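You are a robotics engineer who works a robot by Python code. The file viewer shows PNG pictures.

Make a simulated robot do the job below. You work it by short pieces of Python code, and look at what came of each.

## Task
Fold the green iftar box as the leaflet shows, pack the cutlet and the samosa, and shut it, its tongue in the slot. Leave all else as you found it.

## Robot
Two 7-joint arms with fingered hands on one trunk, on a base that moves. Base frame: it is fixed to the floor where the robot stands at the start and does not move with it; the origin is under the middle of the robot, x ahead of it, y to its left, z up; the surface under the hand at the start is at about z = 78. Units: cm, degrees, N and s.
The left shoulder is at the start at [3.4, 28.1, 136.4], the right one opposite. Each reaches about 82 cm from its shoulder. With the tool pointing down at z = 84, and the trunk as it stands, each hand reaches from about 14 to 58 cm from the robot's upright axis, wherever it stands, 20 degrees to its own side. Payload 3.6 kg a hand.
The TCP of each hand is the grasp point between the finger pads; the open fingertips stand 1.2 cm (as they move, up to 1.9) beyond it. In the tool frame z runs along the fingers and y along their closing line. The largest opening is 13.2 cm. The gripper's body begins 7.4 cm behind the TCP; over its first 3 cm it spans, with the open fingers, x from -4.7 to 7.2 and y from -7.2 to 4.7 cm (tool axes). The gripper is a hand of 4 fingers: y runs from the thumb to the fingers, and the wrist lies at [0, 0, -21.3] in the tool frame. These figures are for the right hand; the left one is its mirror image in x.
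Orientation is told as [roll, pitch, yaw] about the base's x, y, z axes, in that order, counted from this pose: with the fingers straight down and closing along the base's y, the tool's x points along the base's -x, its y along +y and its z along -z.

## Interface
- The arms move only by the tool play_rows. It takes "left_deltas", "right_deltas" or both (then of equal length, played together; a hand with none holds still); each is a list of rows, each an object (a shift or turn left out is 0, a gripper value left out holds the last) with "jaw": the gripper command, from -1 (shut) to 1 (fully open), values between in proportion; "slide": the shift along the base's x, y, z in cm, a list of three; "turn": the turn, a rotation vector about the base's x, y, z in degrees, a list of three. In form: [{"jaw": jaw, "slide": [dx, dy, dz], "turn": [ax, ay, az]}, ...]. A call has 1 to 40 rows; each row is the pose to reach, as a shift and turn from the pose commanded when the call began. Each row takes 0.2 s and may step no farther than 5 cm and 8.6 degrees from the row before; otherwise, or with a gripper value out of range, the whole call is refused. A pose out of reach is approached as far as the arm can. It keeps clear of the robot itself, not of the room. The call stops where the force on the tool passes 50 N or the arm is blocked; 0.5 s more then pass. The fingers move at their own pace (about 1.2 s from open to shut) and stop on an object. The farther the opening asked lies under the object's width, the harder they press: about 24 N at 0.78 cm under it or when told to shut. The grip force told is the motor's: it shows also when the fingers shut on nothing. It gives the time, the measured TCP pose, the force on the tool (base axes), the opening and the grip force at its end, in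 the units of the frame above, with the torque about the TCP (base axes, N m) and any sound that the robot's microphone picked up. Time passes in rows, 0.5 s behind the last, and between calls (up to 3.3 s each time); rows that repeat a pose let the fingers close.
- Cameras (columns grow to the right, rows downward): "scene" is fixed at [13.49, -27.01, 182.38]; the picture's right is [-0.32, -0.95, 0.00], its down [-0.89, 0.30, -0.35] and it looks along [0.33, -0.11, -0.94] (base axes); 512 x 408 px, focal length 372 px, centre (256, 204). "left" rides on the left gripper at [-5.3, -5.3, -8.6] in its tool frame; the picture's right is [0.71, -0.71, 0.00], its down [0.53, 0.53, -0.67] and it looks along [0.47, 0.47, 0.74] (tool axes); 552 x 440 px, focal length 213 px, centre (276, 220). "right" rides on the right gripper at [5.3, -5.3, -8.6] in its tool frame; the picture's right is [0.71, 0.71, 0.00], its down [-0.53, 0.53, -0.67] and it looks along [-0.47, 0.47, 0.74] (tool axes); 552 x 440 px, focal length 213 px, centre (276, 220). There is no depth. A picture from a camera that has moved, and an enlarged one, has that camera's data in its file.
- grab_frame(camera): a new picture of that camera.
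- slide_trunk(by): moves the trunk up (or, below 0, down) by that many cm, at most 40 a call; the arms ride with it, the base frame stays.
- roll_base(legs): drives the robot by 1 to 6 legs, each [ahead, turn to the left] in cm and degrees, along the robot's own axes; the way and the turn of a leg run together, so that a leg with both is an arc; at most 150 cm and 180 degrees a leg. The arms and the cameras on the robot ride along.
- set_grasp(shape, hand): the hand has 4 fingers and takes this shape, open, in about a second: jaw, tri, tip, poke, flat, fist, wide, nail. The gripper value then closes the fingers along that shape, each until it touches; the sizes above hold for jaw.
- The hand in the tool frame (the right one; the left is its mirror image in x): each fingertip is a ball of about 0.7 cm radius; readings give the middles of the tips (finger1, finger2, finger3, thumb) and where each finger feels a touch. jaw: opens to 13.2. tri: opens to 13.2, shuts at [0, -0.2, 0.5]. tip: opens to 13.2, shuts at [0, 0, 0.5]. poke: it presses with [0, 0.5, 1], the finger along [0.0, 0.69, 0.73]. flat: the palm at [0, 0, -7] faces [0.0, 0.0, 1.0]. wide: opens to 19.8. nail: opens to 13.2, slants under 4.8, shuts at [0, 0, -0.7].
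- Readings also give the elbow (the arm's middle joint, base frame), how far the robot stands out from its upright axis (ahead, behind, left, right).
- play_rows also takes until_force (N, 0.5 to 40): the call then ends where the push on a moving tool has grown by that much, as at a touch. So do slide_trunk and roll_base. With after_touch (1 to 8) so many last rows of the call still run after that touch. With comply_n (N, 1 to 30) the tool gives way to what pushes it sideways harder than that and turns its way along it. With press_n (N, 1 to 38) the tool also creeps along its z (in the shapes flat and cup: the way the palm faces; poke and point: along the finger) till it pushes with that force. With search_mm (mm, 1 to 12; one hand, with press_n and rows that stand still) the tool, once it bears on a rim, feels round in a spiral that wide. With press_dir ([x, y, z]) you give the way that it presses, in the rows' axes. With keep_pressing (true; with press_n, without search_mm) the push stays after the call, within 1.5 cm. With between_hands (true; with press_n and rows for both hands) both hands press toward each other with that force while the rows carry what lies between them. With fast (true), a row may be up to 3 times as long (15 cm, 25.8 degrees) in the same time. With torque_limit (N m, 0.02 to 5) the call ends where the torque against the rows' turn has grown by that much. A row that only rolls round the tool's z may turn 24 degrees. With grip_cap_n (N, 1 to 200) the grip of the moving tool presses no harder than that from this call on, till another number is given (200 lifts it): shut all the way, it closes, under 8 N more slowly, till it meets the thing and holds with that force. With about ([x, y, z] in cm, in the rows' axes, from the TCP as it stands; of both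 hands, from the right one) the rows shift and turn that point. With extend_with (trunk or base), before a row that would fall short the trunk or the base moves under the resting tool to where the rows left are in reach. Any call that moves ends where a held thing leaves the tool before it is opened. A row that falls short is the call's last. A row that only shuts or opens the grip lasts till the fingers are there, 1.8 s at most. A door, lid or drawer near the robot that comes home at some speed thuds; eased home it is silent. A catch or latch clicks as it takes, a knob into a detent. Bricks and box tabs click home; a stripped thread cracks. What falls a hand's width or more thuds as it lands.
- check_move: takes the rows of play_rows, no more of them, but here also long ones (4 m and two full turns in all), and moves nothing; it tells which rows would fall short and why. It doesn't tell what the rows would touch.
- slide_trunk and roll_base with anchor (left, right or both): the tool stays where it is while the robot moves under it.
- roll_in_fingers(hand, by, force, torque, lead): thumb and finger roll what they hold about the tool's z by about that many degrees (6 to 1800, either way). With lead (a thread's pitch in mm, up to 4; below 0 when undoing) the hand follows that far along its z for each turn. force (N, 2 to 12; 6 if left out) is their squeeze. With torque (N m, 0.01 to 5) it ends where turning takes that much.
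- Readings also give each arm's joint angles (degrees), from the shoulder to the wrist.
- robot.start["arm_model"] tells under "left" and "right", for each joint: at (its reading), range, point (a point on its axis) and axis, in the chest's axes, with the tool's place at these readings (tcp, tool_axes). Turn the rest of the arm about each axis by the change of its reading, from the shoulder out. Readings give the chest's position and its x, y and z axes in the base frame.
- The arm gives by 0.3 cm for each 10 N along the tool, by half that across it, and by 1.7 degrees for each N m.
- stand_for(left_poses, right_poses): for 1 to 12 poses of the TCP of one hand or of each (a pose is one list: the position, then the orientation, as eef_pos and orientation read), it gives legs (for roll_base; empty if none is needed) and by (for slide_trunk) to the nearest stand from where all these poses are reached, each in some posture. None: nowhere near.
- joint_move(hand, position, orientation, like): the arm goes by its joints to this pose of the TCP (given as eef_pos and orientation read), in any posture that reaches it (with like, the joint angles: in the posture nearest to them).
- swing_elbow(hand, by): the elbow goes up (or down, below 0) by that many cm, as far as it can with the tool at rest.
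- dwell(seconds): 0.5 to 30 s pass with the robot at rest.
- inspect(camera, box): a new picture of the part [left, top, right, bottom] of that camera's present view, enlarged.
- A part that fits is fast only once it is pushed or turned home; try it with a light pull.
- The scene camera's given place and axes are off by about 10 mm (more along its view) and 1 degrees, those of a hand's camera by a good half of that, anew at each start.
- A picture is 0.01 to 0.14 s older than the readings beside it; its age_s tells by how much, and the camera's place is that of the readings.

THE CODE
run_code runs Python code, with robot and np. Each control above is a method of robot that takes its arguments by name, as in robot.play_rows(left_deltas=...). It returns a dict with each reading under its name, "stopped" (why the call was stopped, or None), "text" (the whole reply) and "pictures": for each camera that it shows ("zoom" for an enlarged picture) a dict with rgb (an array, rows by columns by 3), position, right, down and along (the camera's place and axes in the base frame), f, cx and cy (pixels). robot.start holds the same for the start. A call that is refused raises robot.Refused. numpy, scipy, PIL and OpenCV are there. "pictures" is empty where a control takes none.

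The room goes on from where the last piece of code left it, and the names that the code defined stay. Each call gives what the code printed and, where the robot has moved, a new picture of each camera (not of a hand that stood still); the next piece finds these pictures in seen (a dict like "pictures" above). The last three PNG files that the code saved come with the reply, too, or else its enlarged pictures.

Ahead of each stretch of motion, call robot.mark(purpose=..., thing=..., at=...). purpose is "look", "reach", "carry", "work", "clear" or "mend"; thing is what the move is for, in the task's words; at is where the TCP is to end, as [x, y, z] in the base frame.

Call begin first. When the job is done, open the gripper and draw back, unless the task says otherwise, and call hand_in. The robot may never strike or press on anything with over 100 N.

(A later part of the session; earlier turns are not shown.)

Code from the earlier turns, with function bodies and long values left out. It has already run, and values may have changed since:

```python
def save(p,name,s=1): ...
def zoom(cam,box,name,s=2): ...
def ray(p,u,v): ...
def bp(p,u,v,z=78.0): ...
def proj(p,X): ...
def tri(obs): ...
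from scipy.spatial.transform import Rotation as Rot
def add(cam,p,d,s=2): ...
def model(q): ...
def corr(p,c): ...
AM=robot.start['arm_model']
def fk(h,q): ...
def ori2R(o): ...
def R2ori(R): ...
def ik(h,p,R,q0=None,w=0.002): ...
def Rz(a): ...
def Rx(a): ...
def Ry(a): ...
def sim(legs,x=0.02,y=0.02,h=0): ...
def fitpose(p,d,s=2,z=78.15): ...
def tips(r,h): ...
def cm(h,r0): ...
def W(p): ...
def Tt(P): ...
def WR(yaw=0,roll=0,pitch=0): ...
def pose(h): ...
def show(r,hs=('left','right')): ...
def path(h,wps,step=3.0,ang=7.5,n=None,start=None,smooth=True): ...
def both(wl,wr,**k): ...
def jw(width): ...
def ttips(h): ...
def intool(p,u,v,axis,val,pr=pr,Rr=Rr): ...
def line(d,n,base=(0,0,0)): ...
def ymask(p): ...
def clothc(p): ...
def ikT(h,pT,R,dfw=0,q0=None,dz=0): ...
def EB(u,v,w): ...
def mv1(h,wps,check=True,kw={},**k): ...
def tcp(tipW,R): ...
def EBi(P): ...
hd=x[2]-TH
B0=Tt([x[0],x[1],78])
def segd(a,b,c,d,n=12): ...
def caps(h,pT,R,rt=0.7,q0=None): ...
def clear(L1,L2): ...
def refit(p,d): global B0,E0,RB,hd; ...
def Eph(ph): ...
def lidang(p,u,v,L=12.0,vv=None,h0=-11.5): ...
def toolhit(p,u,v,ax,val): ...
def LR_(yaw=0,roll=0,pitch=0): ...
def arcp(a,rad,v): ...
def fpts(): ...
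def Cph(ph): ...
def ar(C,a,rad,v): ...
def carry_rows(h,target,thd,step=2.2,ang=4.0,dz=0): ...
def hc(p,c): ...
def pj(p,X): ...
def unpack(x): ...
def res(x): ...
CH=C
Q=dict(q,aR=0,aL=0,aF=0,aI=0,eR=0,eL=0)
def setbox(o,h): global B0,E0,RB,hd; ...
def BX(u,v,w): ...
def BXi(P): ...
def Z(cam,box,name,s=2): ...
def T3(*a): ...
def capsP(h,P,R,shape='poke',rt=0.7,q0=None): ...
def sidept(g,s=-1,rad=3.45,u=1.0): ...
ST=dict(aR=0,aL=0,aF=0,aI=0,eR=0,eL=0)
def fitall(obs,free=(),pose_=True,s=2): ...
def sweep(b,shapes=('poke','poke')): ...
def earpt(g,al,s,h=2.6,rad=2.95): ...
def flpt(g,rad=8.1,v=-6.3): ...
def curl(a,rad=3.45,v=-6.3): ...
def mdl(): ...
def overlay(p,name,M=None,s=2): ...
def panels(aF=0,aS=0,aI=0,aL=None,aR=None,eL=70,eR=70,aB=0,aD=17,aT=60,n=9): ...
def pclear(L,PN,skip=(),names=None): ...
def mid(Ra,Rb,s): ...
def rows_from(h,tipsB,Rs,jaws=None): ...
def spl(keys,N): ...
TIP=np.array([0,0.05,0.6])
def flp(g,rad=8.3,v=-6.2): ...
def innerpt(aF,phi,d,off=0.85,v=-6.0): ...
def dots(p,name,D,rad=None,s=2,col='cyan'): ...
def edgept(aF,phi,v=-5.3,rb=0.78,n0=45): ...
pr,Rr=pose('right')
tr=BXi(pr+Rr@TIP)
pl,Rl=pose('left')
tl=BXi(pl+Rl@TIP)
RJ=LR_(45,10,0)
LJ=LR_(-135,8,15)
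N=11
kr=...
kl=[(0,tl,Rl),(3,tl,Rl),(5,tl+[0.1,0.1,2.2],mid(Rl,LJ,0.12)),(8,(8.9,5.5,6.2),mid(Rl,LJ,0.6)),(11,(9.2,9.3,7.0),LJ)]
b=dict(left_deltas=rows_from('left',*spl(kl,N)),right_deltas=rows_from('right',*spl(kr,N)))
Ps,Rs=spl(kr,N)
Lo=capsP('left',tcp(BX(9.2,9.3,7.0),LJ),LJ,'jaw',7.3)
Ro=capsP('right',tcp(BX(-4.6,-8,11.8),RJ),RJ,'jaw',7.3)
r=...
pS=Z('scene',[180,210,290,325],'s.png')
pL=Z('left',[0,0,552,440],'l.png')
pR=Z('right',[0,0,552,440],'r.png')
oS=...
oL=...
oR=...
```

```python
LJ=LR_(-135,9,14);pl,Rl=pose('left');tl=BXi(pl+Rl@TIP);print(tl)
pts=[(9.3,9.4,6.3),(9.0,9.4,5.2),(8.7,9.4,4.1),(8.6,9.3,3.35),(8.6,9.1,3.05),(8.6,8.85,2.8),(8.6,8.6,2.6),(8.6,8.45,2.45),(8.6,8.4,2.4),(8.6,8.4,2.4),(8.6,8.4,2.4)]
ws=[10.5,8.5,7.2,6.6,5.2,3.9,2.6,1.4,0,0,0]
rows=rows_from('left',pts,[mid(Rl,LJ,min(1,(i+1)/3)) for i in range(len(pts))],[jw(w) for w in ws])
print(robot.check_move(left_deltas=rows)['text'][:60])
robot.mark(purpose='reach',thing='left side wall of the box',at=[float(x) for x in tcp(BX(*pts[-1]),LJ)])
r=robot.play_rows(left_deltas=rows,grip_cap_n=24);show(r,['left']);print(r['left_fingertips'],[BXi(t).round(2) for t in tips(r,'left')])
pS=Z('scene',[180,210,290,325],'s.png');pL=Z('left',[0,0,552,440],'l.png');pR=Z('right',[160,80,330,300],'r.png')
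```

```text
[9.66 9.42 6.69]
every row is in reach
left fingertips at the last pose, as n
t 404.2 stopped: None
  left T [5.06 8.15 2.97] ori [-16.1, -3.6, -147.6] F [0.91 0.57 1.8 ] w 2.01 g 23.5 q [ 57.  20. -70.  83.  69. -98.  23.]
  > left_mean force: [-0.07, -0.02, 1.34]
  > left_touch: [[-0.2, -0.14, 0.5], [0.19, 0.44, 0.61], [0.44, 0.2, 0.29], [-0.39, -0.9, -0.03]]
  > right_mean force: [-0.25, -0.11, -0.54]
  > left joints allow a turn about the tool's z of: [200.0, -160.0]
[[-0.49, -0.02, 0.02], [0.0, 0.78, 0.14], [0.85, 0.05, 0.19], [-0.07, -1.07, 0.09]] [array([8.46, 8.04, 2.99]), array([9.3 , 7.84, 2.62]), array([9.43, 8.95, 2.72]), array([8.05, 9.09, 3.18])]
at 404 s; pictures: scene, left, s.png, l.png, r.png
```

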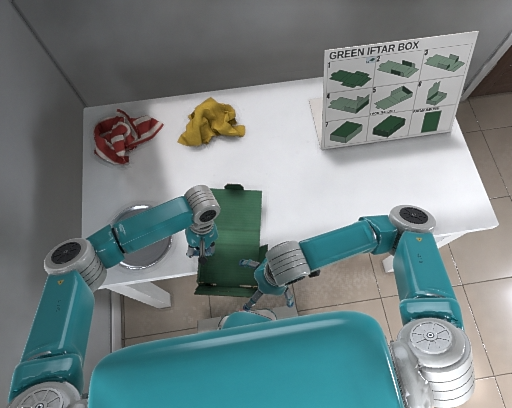

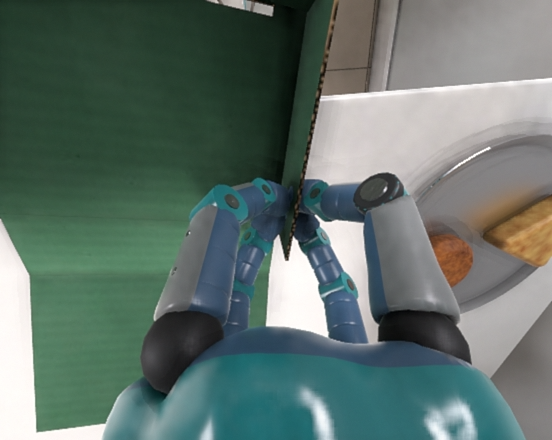

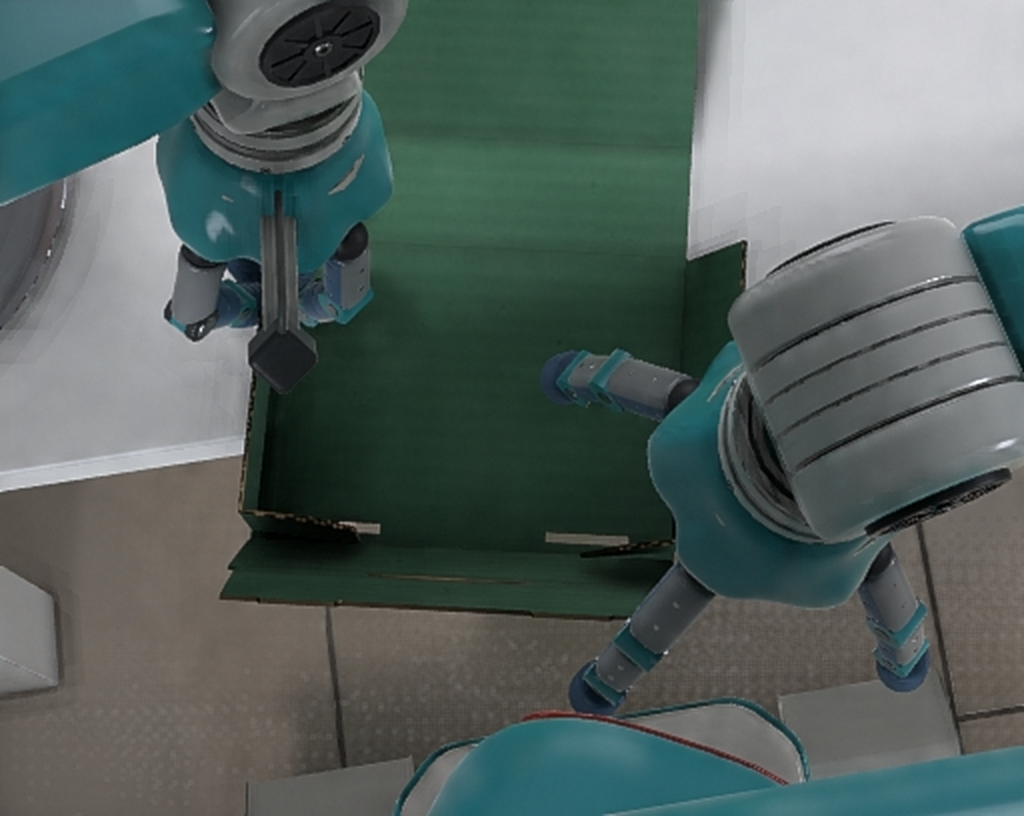

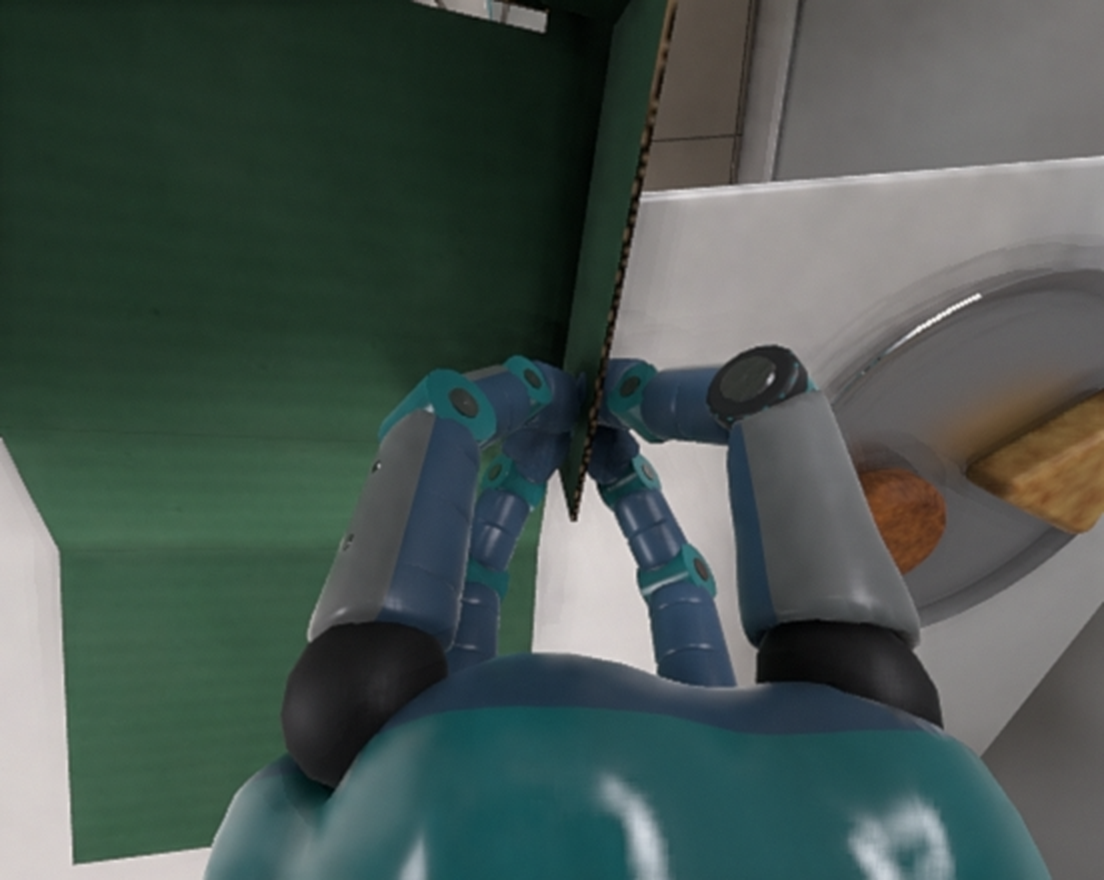

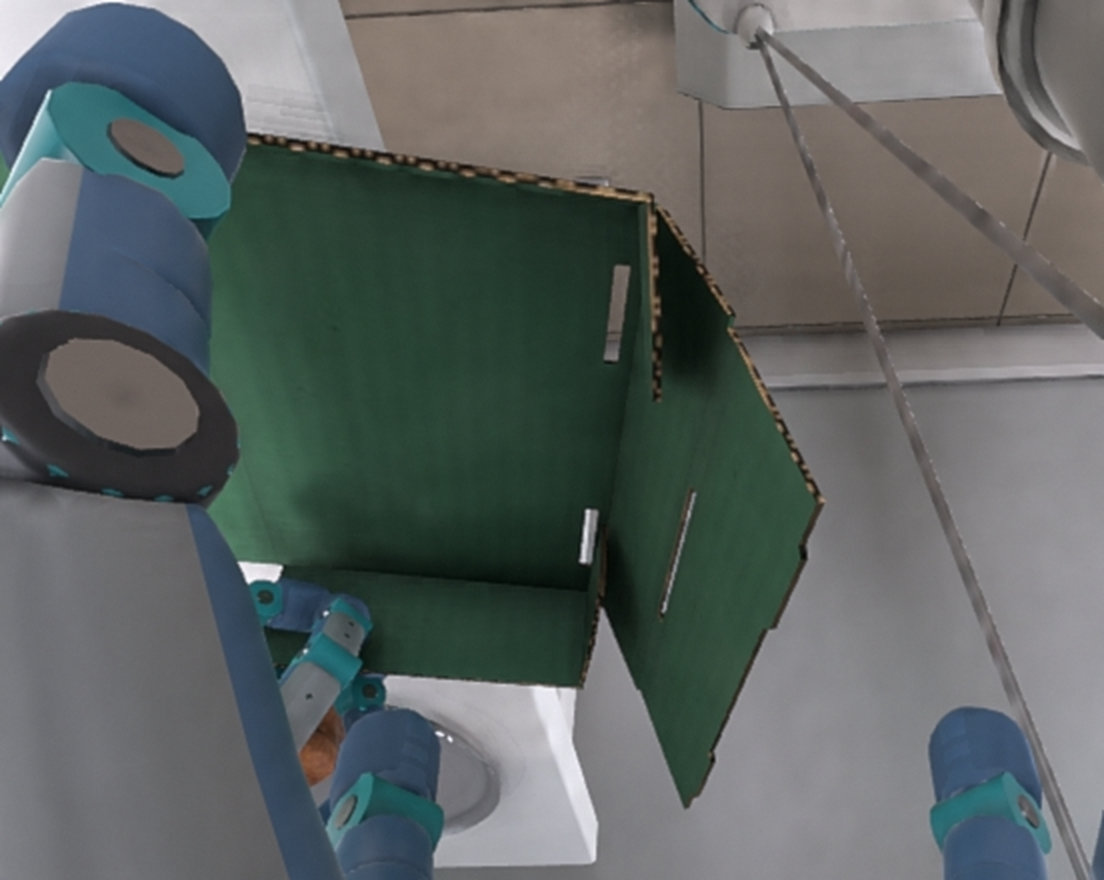

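```python
ST['aL']=85
oS=(pS,{'backR':(687,260),'sideR_back':(745,241),'sideL_front':(242,511),'otopL':(229,568),'innerL':(220,598),'slotL_bi':(381,523),'slotR_bi':(546,533),'slotR_bo':(628,537),'earL_c':(358,538),'earR_c':(580,557),'tabR2':(532,613)})
oR=(pR,{'sideR_front':(651,200),'otopR':(728,322),'innerR':(818,500),'innerL':(686,806),'earR_b':(657,400),'sideL_front':(581,686),'slotR_bo':(614,265),'slotR_bi':(603,361),'slotL_bi':(585,509),'slotL_bo':(579,562),'backL':(279,565)})
oL=(pL,{'sideL_back':(574,520),'slotL_bo':(546,33),'slotL_fo':(548,11),'notchL':(613,22),'backR':(2,437)})
fitall([oS],free=('aL','aR','aF','aI','eL','eR'));fitall([oL],free=('aL',));fitall([oR],free=('aL','aR','aF','aI','eR'))
print([BXi(t).round(2) for t in tips(r,'left')])
for nm,a in {'sideL_front':((pS,242,511),(pR,581,686)),'slotR_bo':((pS,628,537),(pR,614,265)),'slotR_bi':((pS,546,533),(pR,603,361)),'slotL_bi':((pS,381,523),(pR,585,509)),'slotL_bo':((pL,546,33),(pR,579,562))}.items(): print(nm,T3(*a))
```

```text
origin [-5.71  2.49] heading -11.94 {'aL': np.float64(94.7), 'aR': np.float64(60.8), 'aF': np.float64(67.8), 'aI': np.float64(3.6), 'eL': np.float64(88.8), 'eR': np.float64(80.3)} maxerr 0.13
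origin [-5.73  2.1 ] heading -10.89 {'aL': np.float64(94.7)} maxerr 0.26
origin [-5.32  2.36] heading -12.4 {'aL': np.float64(90.9), 'aR': np.float64(59.5), 'aF': np.float64(68.3), 'aI': np.float64(0.1), 'eR': np.float64(79.4)} maxerr 0.15
[array([8.59, 7.49, 2.99]), array([9.47, 7.46, 2.62]), array([9.37, 8.57, 2.72]), array([8.  , 8.44, 3.18])]
sideL_front (array([-0.25,  7.97,  4.5 ]), array([0.19, 0.19]))
slotR_bo (array([ 0.3 , -6.3 , -0.18]), array([0.16, 0.16]))
slotR_bi (array([ 0.27, -3.12, -0.12]), array([0.17, 0.17]))
slotL_bi (array([0.26, 3.28, 0.12]), array([0.19, 0.19]))
slotL_bo (array([0.23, 6.14, 0.44]), array([0.23, 0.23]))
at 404 s; pictures: none, as the robot has not moved
```

```python
setbox(np.array([-5.5,2.3,0]),-12.1)
def zt(rho): return 0.5+0.7*(1-((rho-4)/3.3)**2)
def jawtcp(tipB,R,s,k=2,z=None):
    rho=s/np.sqrt(2); d=[(1,0),(0,1),(-1,0),(0,-1)][k]
    return BX(*tipB)-R@np.array([d[0]*rho,d[1]*rho,zt(rho) if z is None else z])
def sw(s): return max(0,2*(s/np.sqrt(2)-0.7))
rl=carry_rows('left',[3.0,0.8],0.0,step=1.6,ang=2.5);print(len(rl))
oldB=(B0.copy(),hd);setbox(np.array([3.0,0.8,0]),0.0)
RK=LR_(45,15,-12);P1=jawtcp((-5.9,-6.3,8.2),RK,5.2)
pr,Rr=pose('right');print(BXi(pr),BXi(P1))
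N=len(rl)+3
keys=[(0,pr,Rr),(len(rl)-3,pr+0.6*(P1-pr)*[1,1,0]-[0,0,0.3],mid(Rr,RK,0.6)),(len(rl),P1+[0,0,1.8],RK),(N,P1,RK)]
Ps,Rs=spl(keys,N)
rr=[{'slide':[float(x) for x in p_-pr],'turn':[float(x) for x in Rot.from_matrix(R@Rr.T).as_rotvec(degrees=True)],'jaw':float(jw(np.interp(i,[0,5],[12,sw(5.2)])))} for i,(p_,R) in enumerate(zip(Ps,Rs))]
b=dict(left_deltas=rl+[rl[-1]]*3,right_deltas=rr)
print(robot.check_move(**b)['text'][:200]);print(sweep(b,('jaw','jaw')))
print([BXi(p_).round(1) for p_ in Ps])
```

```text
7
[-11.22  -8.56  12.46] [-8.54 -9.12  8.13]
every row is in reach
left fingertips at the last pose, as now bent (base frame): [[49.6, -22.2, 81.0], [50.4, -22.4, 80.6], [50.5, -21.2, 80.8], [49.2, -21.0, 81.2]]
right fingertips at the last pose
(np.float64(12.08), 'cam', 'f21')
[array([-10.8,  -8.6,  12.4]), array([-10.4,  -8.7,  12.4]), array([-10. ,  -8.8,  12.3]), array([-9.6, -8.9, 12.2]), array([-9.2, -9. , 11.7]), array([-8.7, -9.1, 10.8]), array([-8.5, -9.1,  9.9]), array([-8.5, -9.1,  9.3]), array([-8.5, -9.1,  8.7]), array([-8.5, -9.1,  8.1])]
at 404 s; pictures: scene
```

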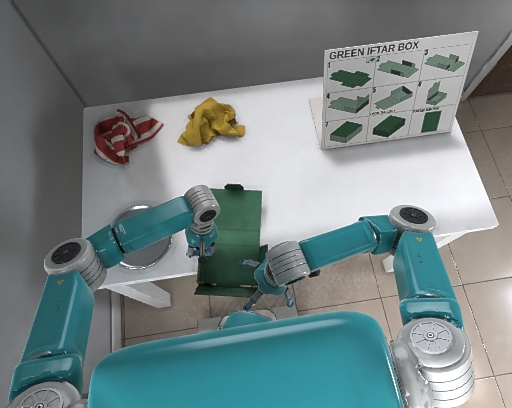

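```python
pl,Rl=pose('left')
robot.mark(purpose='carry',thing='green iftar box',at=[float(x) for x in pl+rl[-1]['slide']])
r=robot.play_rows(**b);show(r);print(r['right_fingertips'],[BXi(t).round(2) for t in tips(r,'right')])
pS=Z('scene',[180,180,290,295],'s.png');pL=Z('left',[0,0,552,440],'l.png');pR=Z('right',[100,80,400,320],'r.png')
dots(pR,'r.png',dict(enumerate(tips(r,'right'))),0.7)
```

```text
t 406.7 stopped: None
  left T [11.96  8.62  3.01] ori [-16.2, -3.6, -135.6] F [-0.26  0.87  0.6 ] w 2.01 g 24.0 q [ 61.  15. -66.  63.  70. -95.  19.]
  right T [-5.4  -8.37  8.29] ori [1.9, -18.9, 35.8] F [-0.57 -0.21  0.  ] w 5.9 g 0.1 q [ 43.  36. -75. 136.  36. -88. -37.]
  > left_touch: [[-0.2, -0.23, 0.5], [0.16, 0.52, 0.63], [0.49, 0.28, 0.28], [-0.3, -0.84, 0.02]]
  > left joints allow a turn about the tool's z of: [190.0, -160.0]
  > right joints allow a turn about the tool's z of: [200.0, -220.0]
[[3.6, -0.06, 0.54], [0.05, 3.62, 0.45], [-3.61, 0.05, 0.47], [0.01, -3.61, 0.5]] [array([-10.6 , -11.53,   6.61]), array([-10.98,  -6.61,   7.96]), array([-5.97, -6.55,  9.02]), array([ -5.67, -11.52,   7.7 ])]
at 407 s; pictures: scene, right, left, s.png, l.png, r.png
```

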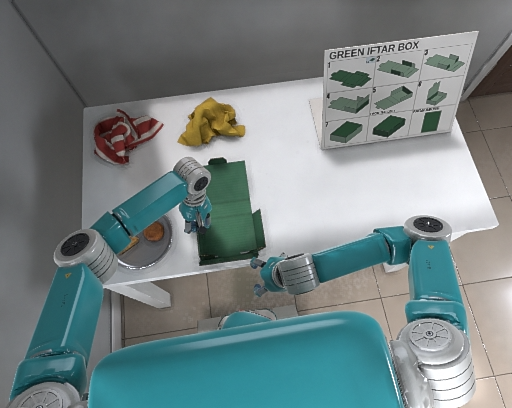

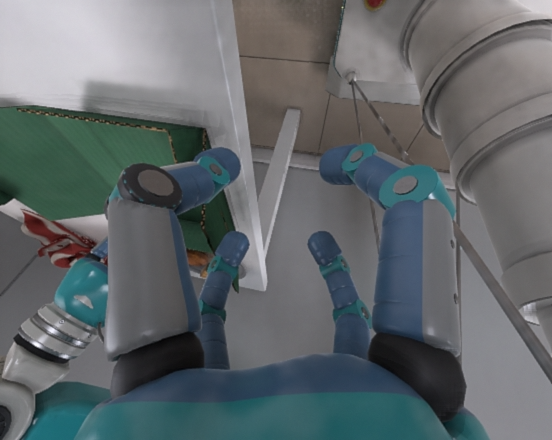

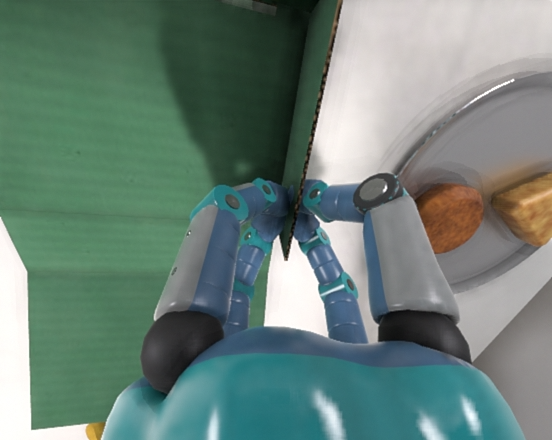

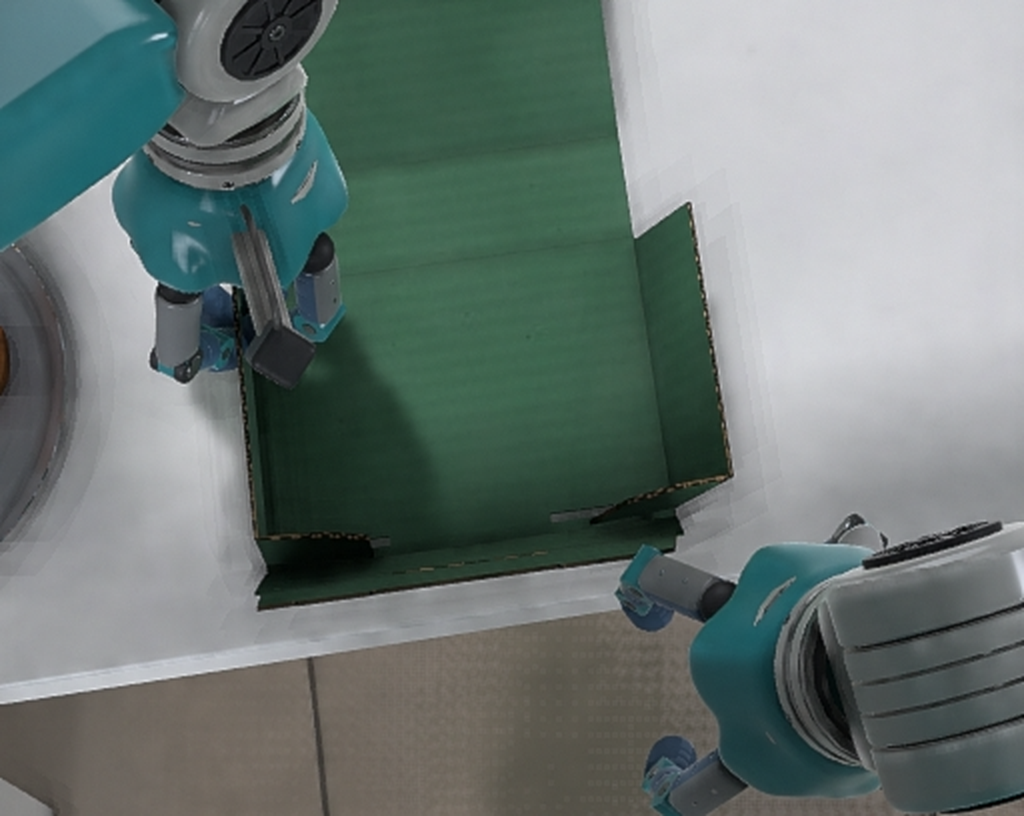

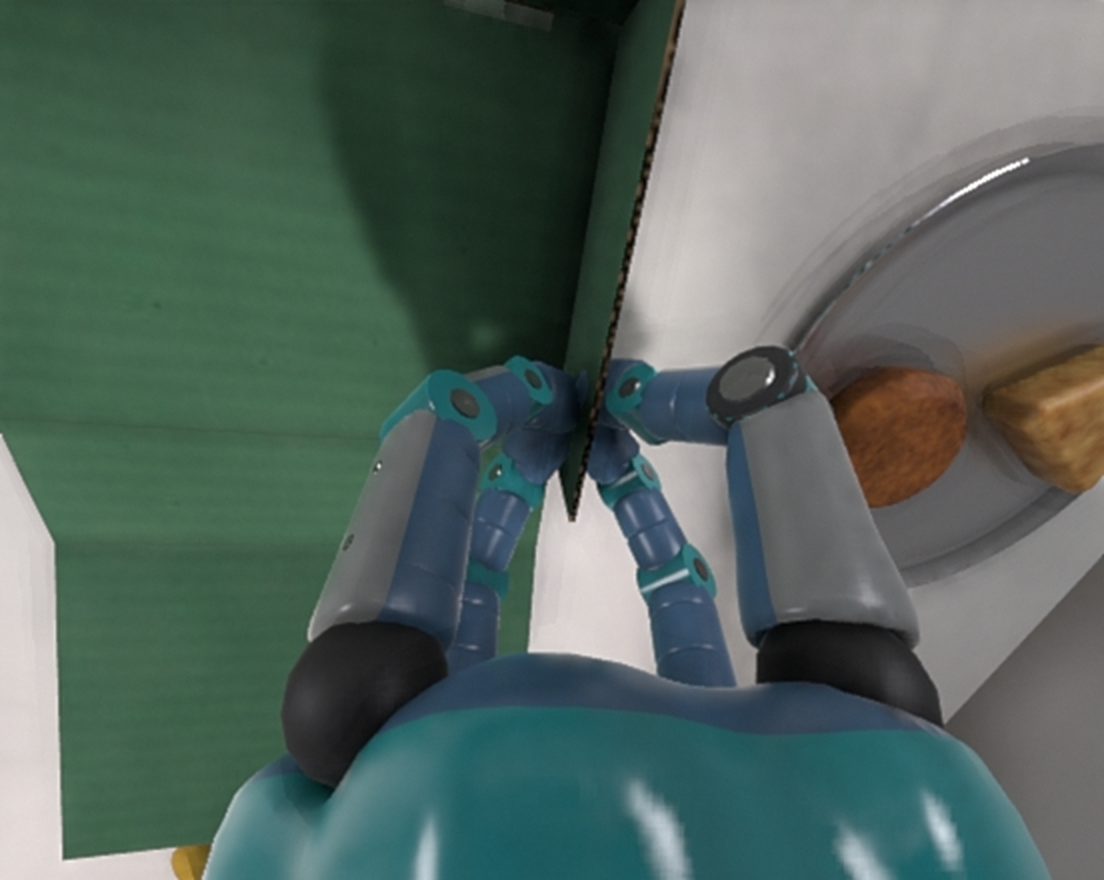

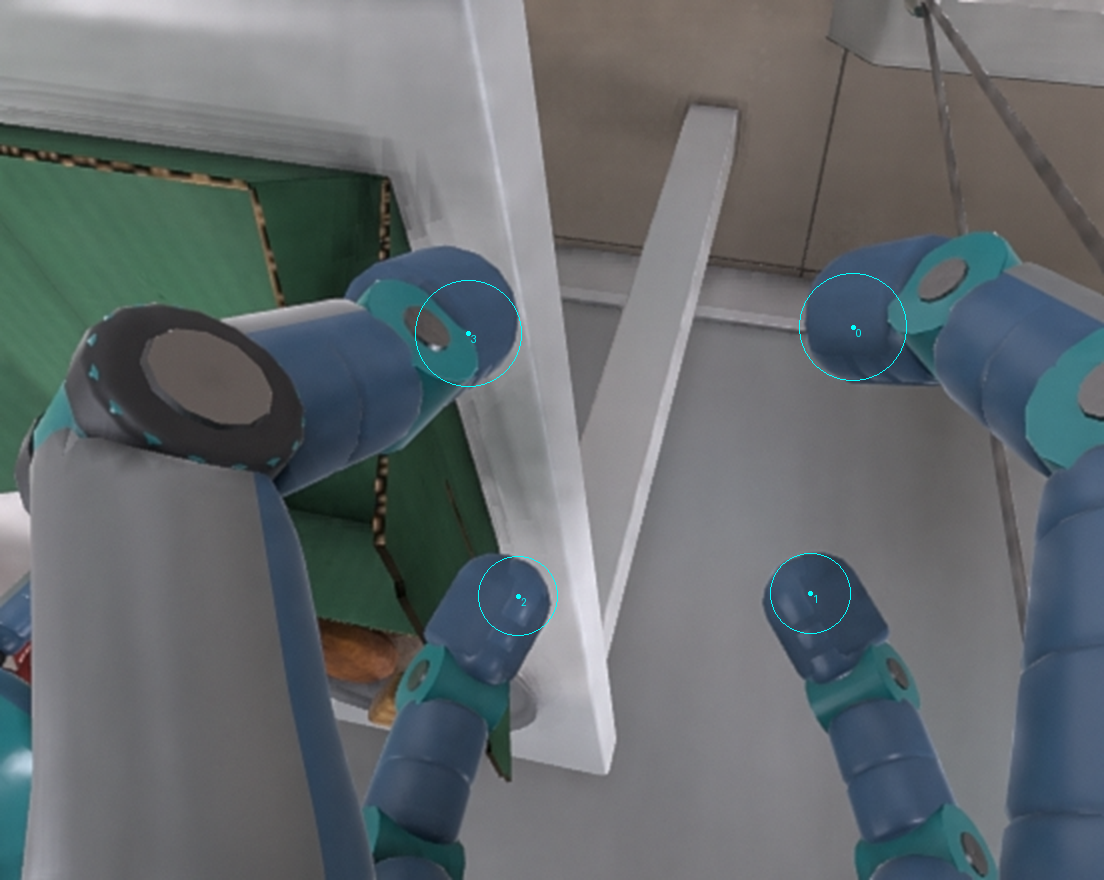

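```python
CH['right']=CH['right']+[0.07,0,0,0,0,0]
def zt(rho): return 0.5
pRf=Z('right',[0,0,552,440],'rf.png');pR=Z('right',[100,80,400,320],'r.png')
oS=(pS,{'backR':(635,238),'sideR_back':(691,203),'sideR_front':(731,474),'sideL_front':(256,539),'otopL':(256,594),'innerL':(259,610),'slotL_bi':(389,538),'slotR_bi':(551,515),'earL_c':(371,557),'earR_c':(592,523),'innerR':(676,549),'otopR':(683,532)})
oR=(pR,{'sideR_front':(253,186),'otopR':(384,255),'innerR':(377,541),'innerL':(508,779),'tsR_b':(447,480),'tabR1':(396,592)})
oRf=(pRf,{'sideR_back':(32,221)})
fitall([oS],free=('aL','aR','aF','aI','eL','eR'));s_o=(B0.copy(),hd);fitall([(pR,{k:v for k,v in oR[1].items() if k!='otopR'}),oRf],free=('aR','aF'))
overlay(pR,'r.png');overlay(pRf,'rf.png')
```

```text
origin [2.67 1.  ] heading -0.73 {'aL': np.float64(93.6), 'aR': np.float64(59.4), 'aF': np.float64(68.4), 'aI': np.float64(2.3), 'eL': np.float64(87.1), 'eR': np.float64(80.6)} maxerr 0.13
origin [3.13 0.87] heading -1.17 {'aR': np.float64(59.5), 'aF': np.float64(68.4)} maxerr 0.26
at 407 s; pictures: r.png, rf.png
```

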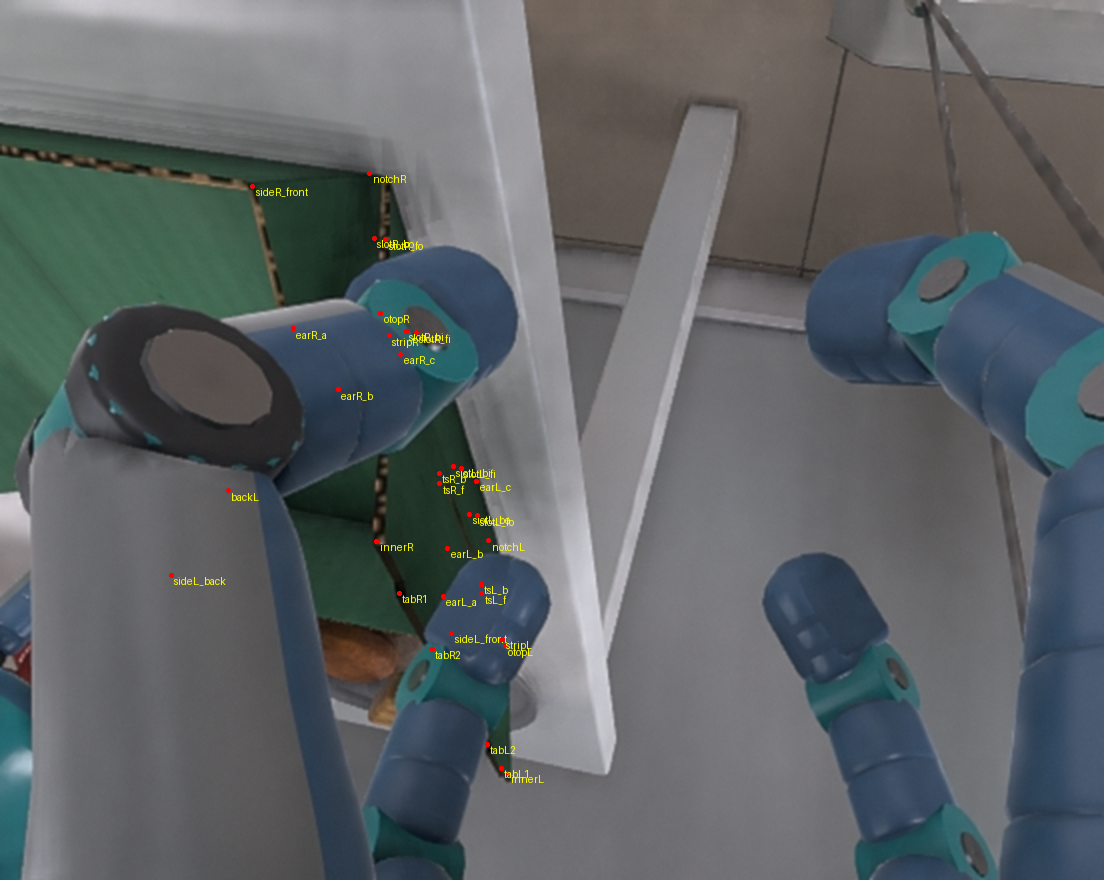

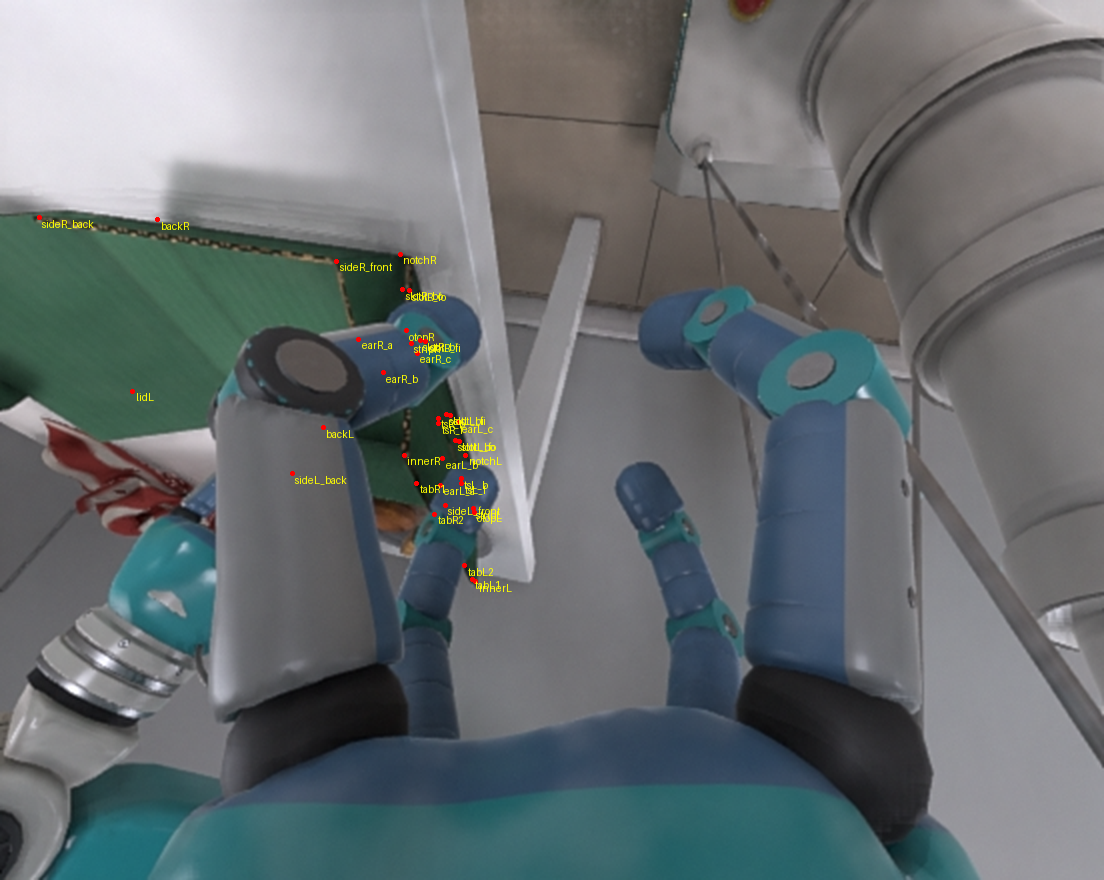

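```python
setbox(np.array([3.12,0.87,0]),-0.9);RK=LR_(45,15,-12)
def jrows(h,Ps,Rs,jaws=None):
    p0,R0_=pose(h)
    return [dict({'slide':[float(x) for x in P-p0],'turn':[float(x) for x in Rot.from_matrix(R@R0_.T).as_rotvec(degrees=True)]},**({} if jaws is None or jaws[i] is None else {'jaw':float(jaws[i])})) for i,(P,R) in enumerate(zip(Ps,Rs))]
pts=[(-4.4,-6.4,8.5),(-2.8,-6.4,8.65)]+[innerpt(90,ph,3.4,0.85,-6.4) for ph in (0,18,36,54,72,88)];print(np.round(pts,2))
rows=jrows('right',[jawtcp(t,RK,5.12) for t in pts],[RK]*len(pts))
print(robot.check_move(right_deltas=rows)['text'][:40])
robot.mark(purpose='work',thing='inner front wall of the box',at=[float(x) for x in jawtcp(pts[-1],RK,5.12)])
r=robot.play_rows(right_deltas=rows);show(r);print([BXi(t).round(2) for t in tips(r,'right')])
pS=Z('scene',[180,180,290,295],'s.png');pL=Z('left',[0,0,552,440],'l.png');pR=Z('right',[100,80,400,320],'r.png')
```

```text
[[-4.4  -6.4   8.5 ]
 [-2.8  -6.4   8.65]
 [-1.23 -6.4   8.63]
 [-0.04 -6.4   8.72]
 [ 1.12 -6.4   8.45]
 [ 2.14 -6.4   7.85]
 [ 2.94 -6.4   6.97]
 [ 3.41 -6.4   6.03]]
every row is in reach
right fingertips a
t 408.8 stopped: None
  left T [11.98  8.66  3.02] ori [-15.9, -3.7, -135.2] F [ 1.12  0.   -0.2 ] w 1.83 g 24.2 q [ 61.  16. -66.  63.  70. -95.  20.]
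  right T [ 3.85 -8.19  5.53] ori [2.1, -19.5, 35.0] F [-2.26 -0.41  3.9 ] w 5.9 g 0.1 q [ 47.  37. -71. 118.  43. -75. -49.]
  > left_touch: [[-0.28, -0.15, 0.61], [0.1, 0.48, 0.5], [0.54, 0.32, 0.39], [-0.27, -0.84, 0.1]]
  > right_touch: [-, -, [-3.66, -0.43, 1.37], -]
  > right joints allow a turn about the tool's z of: [210.0, -230.0]
[array([ -1.32, -11.39,   3.82]), array([-1.71, -6.49,  5.21]), array([ 3.28, -6.43,  6.29]), array([  3.6 , -11.38,   4.93])]
at 409 s; pictures: scene, right, s.png, l.png, r.png
```

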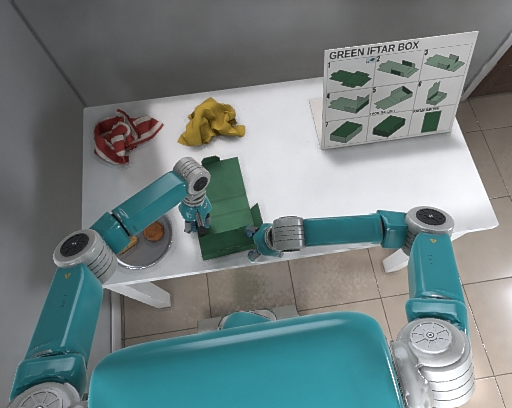

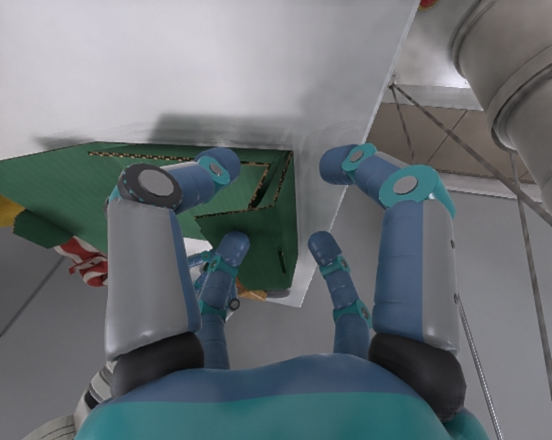

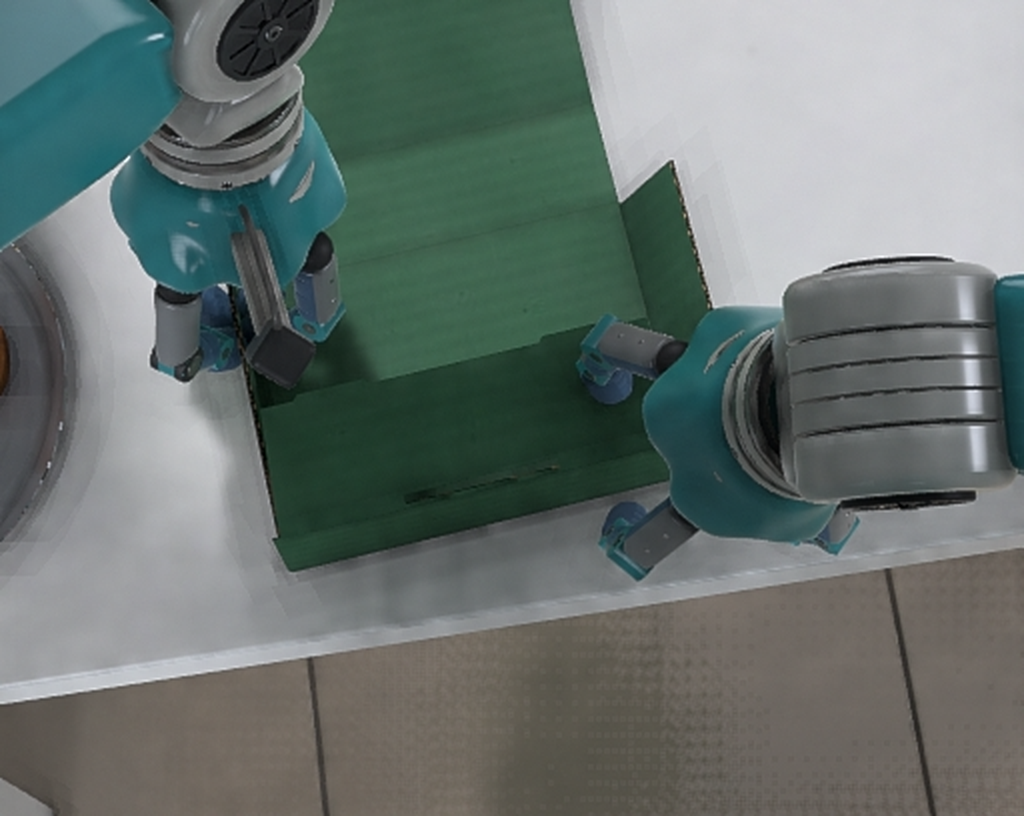

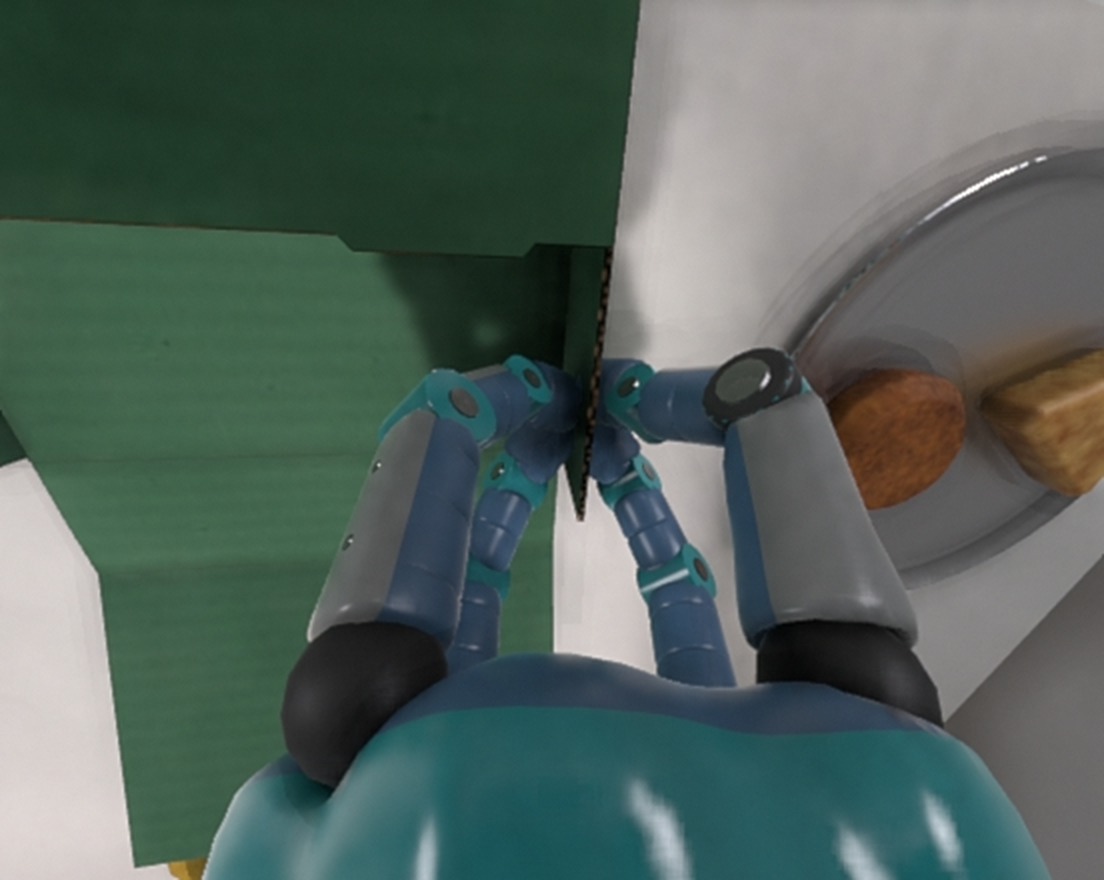

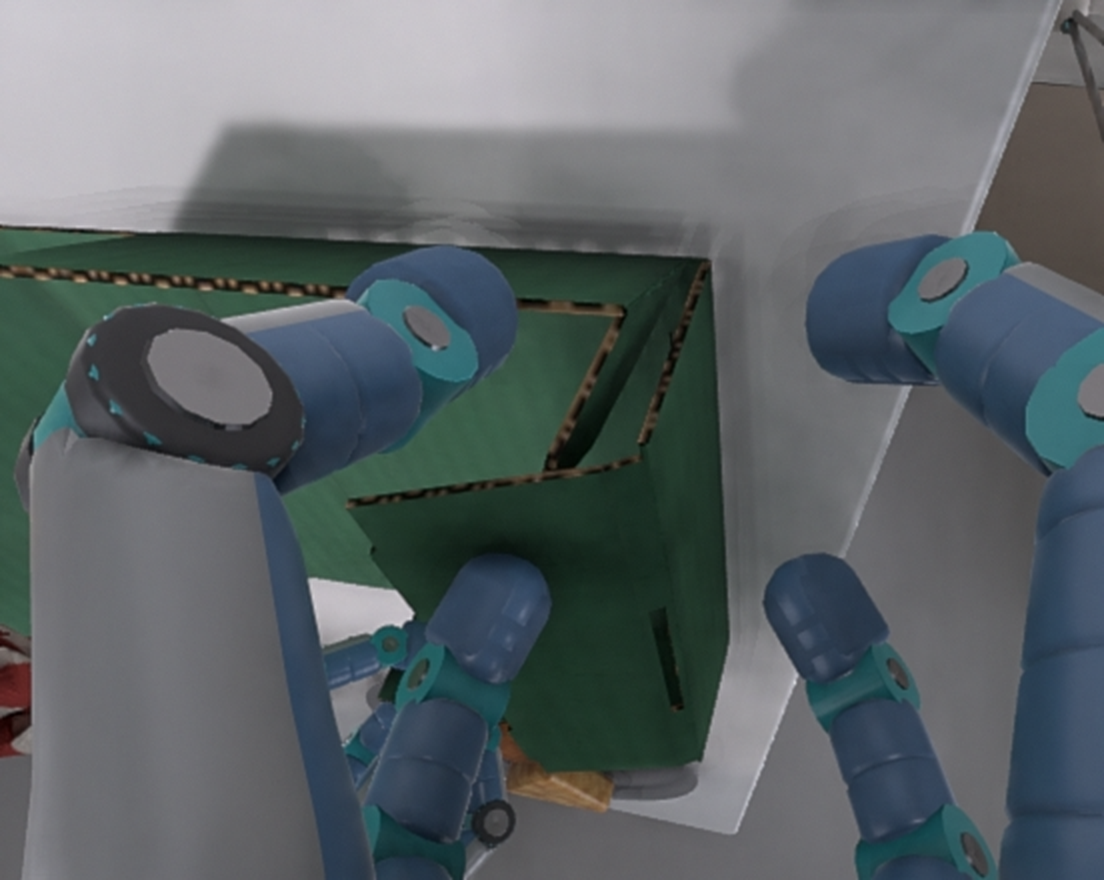

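```python
pR2=Z('right',[225,135,325,295],'r2.png');print(pR2['rgb'].shape)
pS2=Z('scene',[200,225,260,270],'s2.png')
```

```text
(440, 552, 3)
at 409 s; pictures: r2.png, s2.png
```

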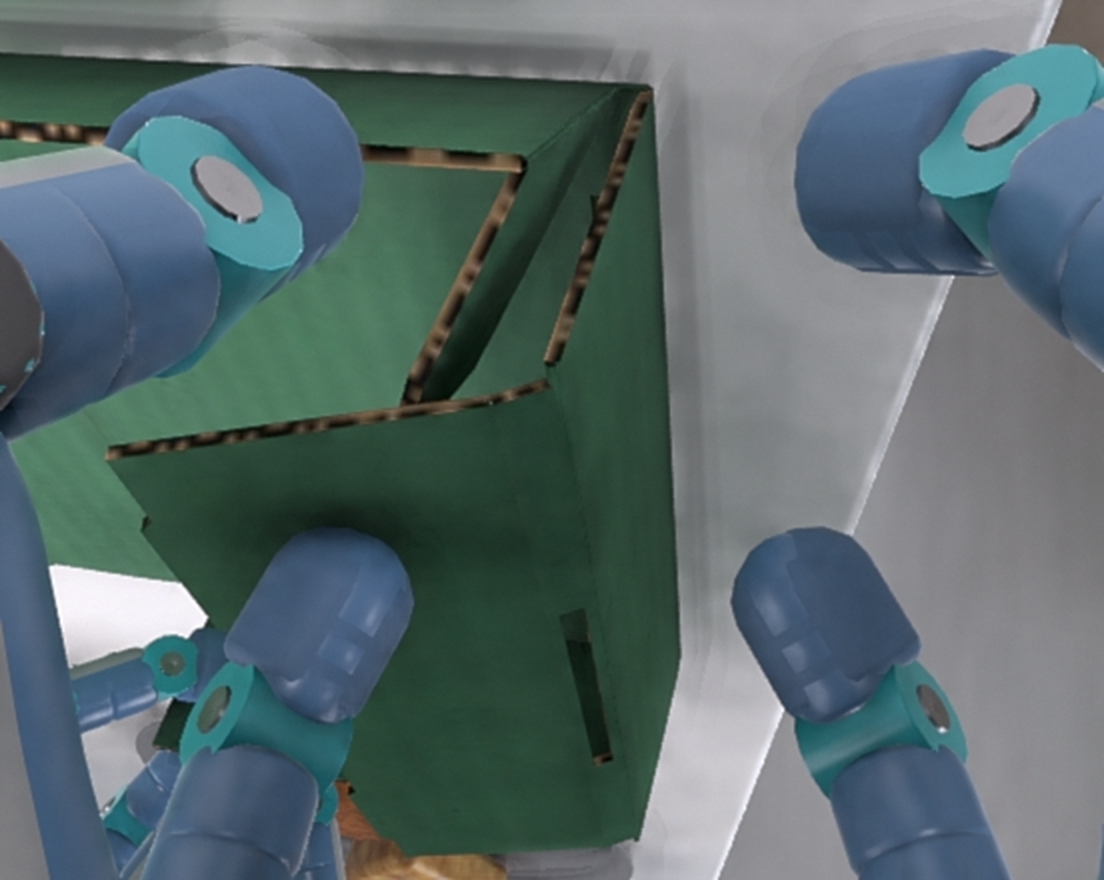

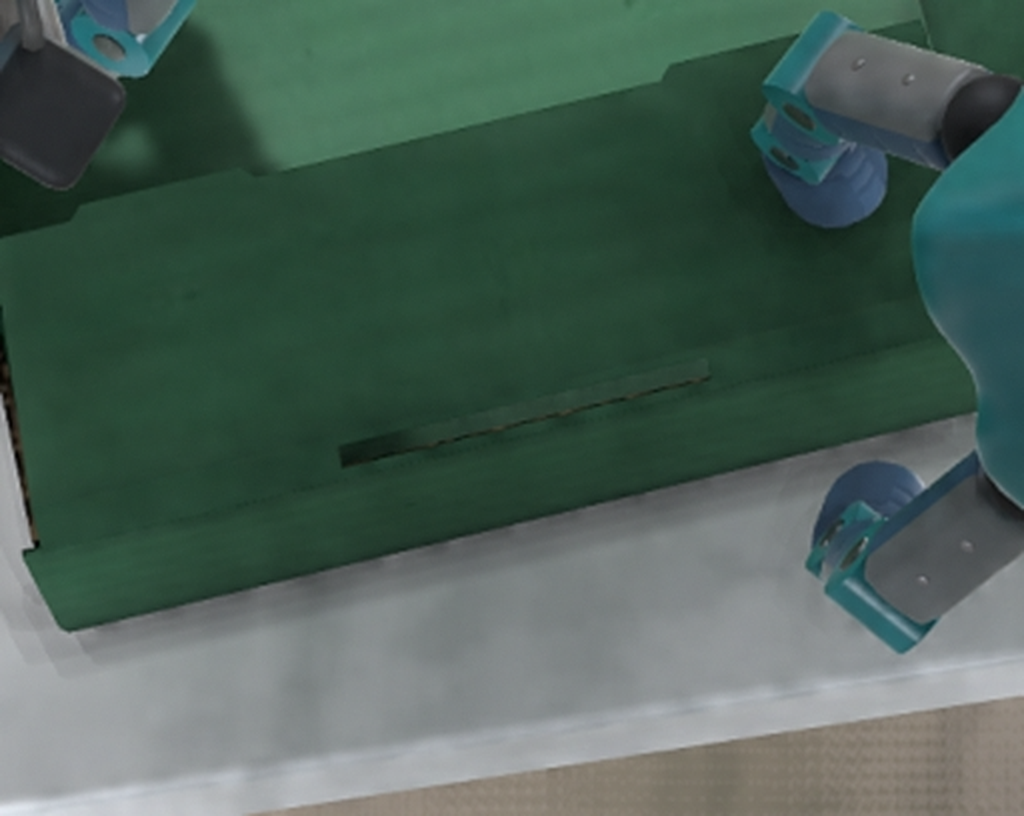

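```python
Q['S']=0.62;Q['Hi']=4.24;ST['aS']=60;ST['aI']=8;ST['aF']=92;ST['eR']=108
def model(q):
    P={}
    for s,n in((1,'L'),(-1,'R')):
        a=np.radians(q['a'+n]);e=np.radians(q['e'+n])
        def side(u,h,w=0): return np.array([u,s*(q['W']+h*np.cos(a)-w*np.sin(a)),h*np.sin(a)+w*np.cos(a)])
        def ear(d,h): return side(-d*np.cos(e),h,d*np.sin(e))
        P['notch'+n]=side(0,0);P['back'+n]=side(q['D'],0);P['side%s_back'%n]=side(q['D'],q['H']);P['side%s_front'%n]=side(0,q['H'])
        P['ear%s_a'%n]=ear(q['ea'],q['H']-q['ed']);P['ear%s_b'%n]=ear(q['eb'],q['ec']);P['ear%s_c'%n]=ear(q['eb'],q['ed'])
        f=np.radians(q['aF']);f2=f+np.radians(q['aS']);g=f2+np.radians(q['aI']);dr=lambda x:np.array([-np.cos(x),0,np.sin(x)])
        def fr(d,v): return np.array([-q['Fo'],s*v,0])+d*dr(f)
        def stp(d,v): return fr(q['Ho'],v)+d*dr(f2)
        def inn(d,v): return stp(q['S'],v)+d*dr(g)
        P['foot'+n]=fr(0,q['Wo']);P['otop'+n]=fr(q['Ho'],q['Wo']);P['strip'+n]=fr(q['Ho'],q['Wi']);P['c2'+n]=stp(q['S'],q['Wi']);P['inner'+n]=inn(q['Hi'],q['Wi'])
        P['tab%s1'%n]=inn(q['Hi']+q['tb'],q['t1']);P['tab%s2'%n]=inn(q['Hi']+q['tb'],q['t2'])
        for a1 in 'bf':
            for b1 in 'io': P['slot%s_%s%s'%(n,a1,b1)]=np.array([q['s'+a1],s*q['s'+b1],0])
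            P['ts%s_%s'%(n,a1)]=stp(q['ts'+a1],q['tsw'])
        P['lid'+n]=np.array([q['L'],s*q['W'],0])
    R=Rot.from_euler('z',q['th'],degrees=True)
    return {k:R.apply(v)+[q['x'],q['y'],78.15] for k,v in P.items()}
oS=(pS,{'backR':(619,203),'sideR_back':(673,160),'otopL':(274,540),'innerL':(260,409),'tabL1':(296,398),'tabL2':(361,381),'tabR2':(542,337),'tsL_b':(406,503),'tsR_b':(556,469),'footL':(290,569)})
fitall([oS],free=('aR','aF','aS'));s_o=(B0.copy(),hd)
oR=(pR2,{'sideR_front':(520,170),'otopR':(546,360),'stripR':(545,380),'innerR':(108,448),'footR':(642,92),'tsR_b':(585,609),'tsL_b':(610,757),'otopL':(634,838)})
pRf=Z('right',[0,0,552,440],'rf.png')
fitall([oR,(pRf,{'sideR_back':(178,308)})],free=('aR','aF','aS'))
pR2=Z('right',[225,135,325,295],'r2.png');overlay(pR2,'r2.png');overlay(pRf,'rf.png');print([BXi(t).round(2) for t in tips(r,'right')])
```

```text
origin [3.54 0.16] heading 5.12 {'aR': np.float64(59.0), 'aF': np.float64(92.5), 'aS': np.float64(66.6)} maxerr 0.15
origin [3.93 0.07] heading 4.97 {'aR': np.float64(62.1), 'aF': np.float64(92.8), 'aS': np.float64(65.6)} maxerr 0.26
[array([ -3.22, -10.33,   3.82]), array([-3.1 , -5.41,  5.21]), array([ 1.87, -5.86,  6.29]), array([  1.68, -10.82,   4.93])]
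at 409 s; pictures: r2.png, rf.png
```

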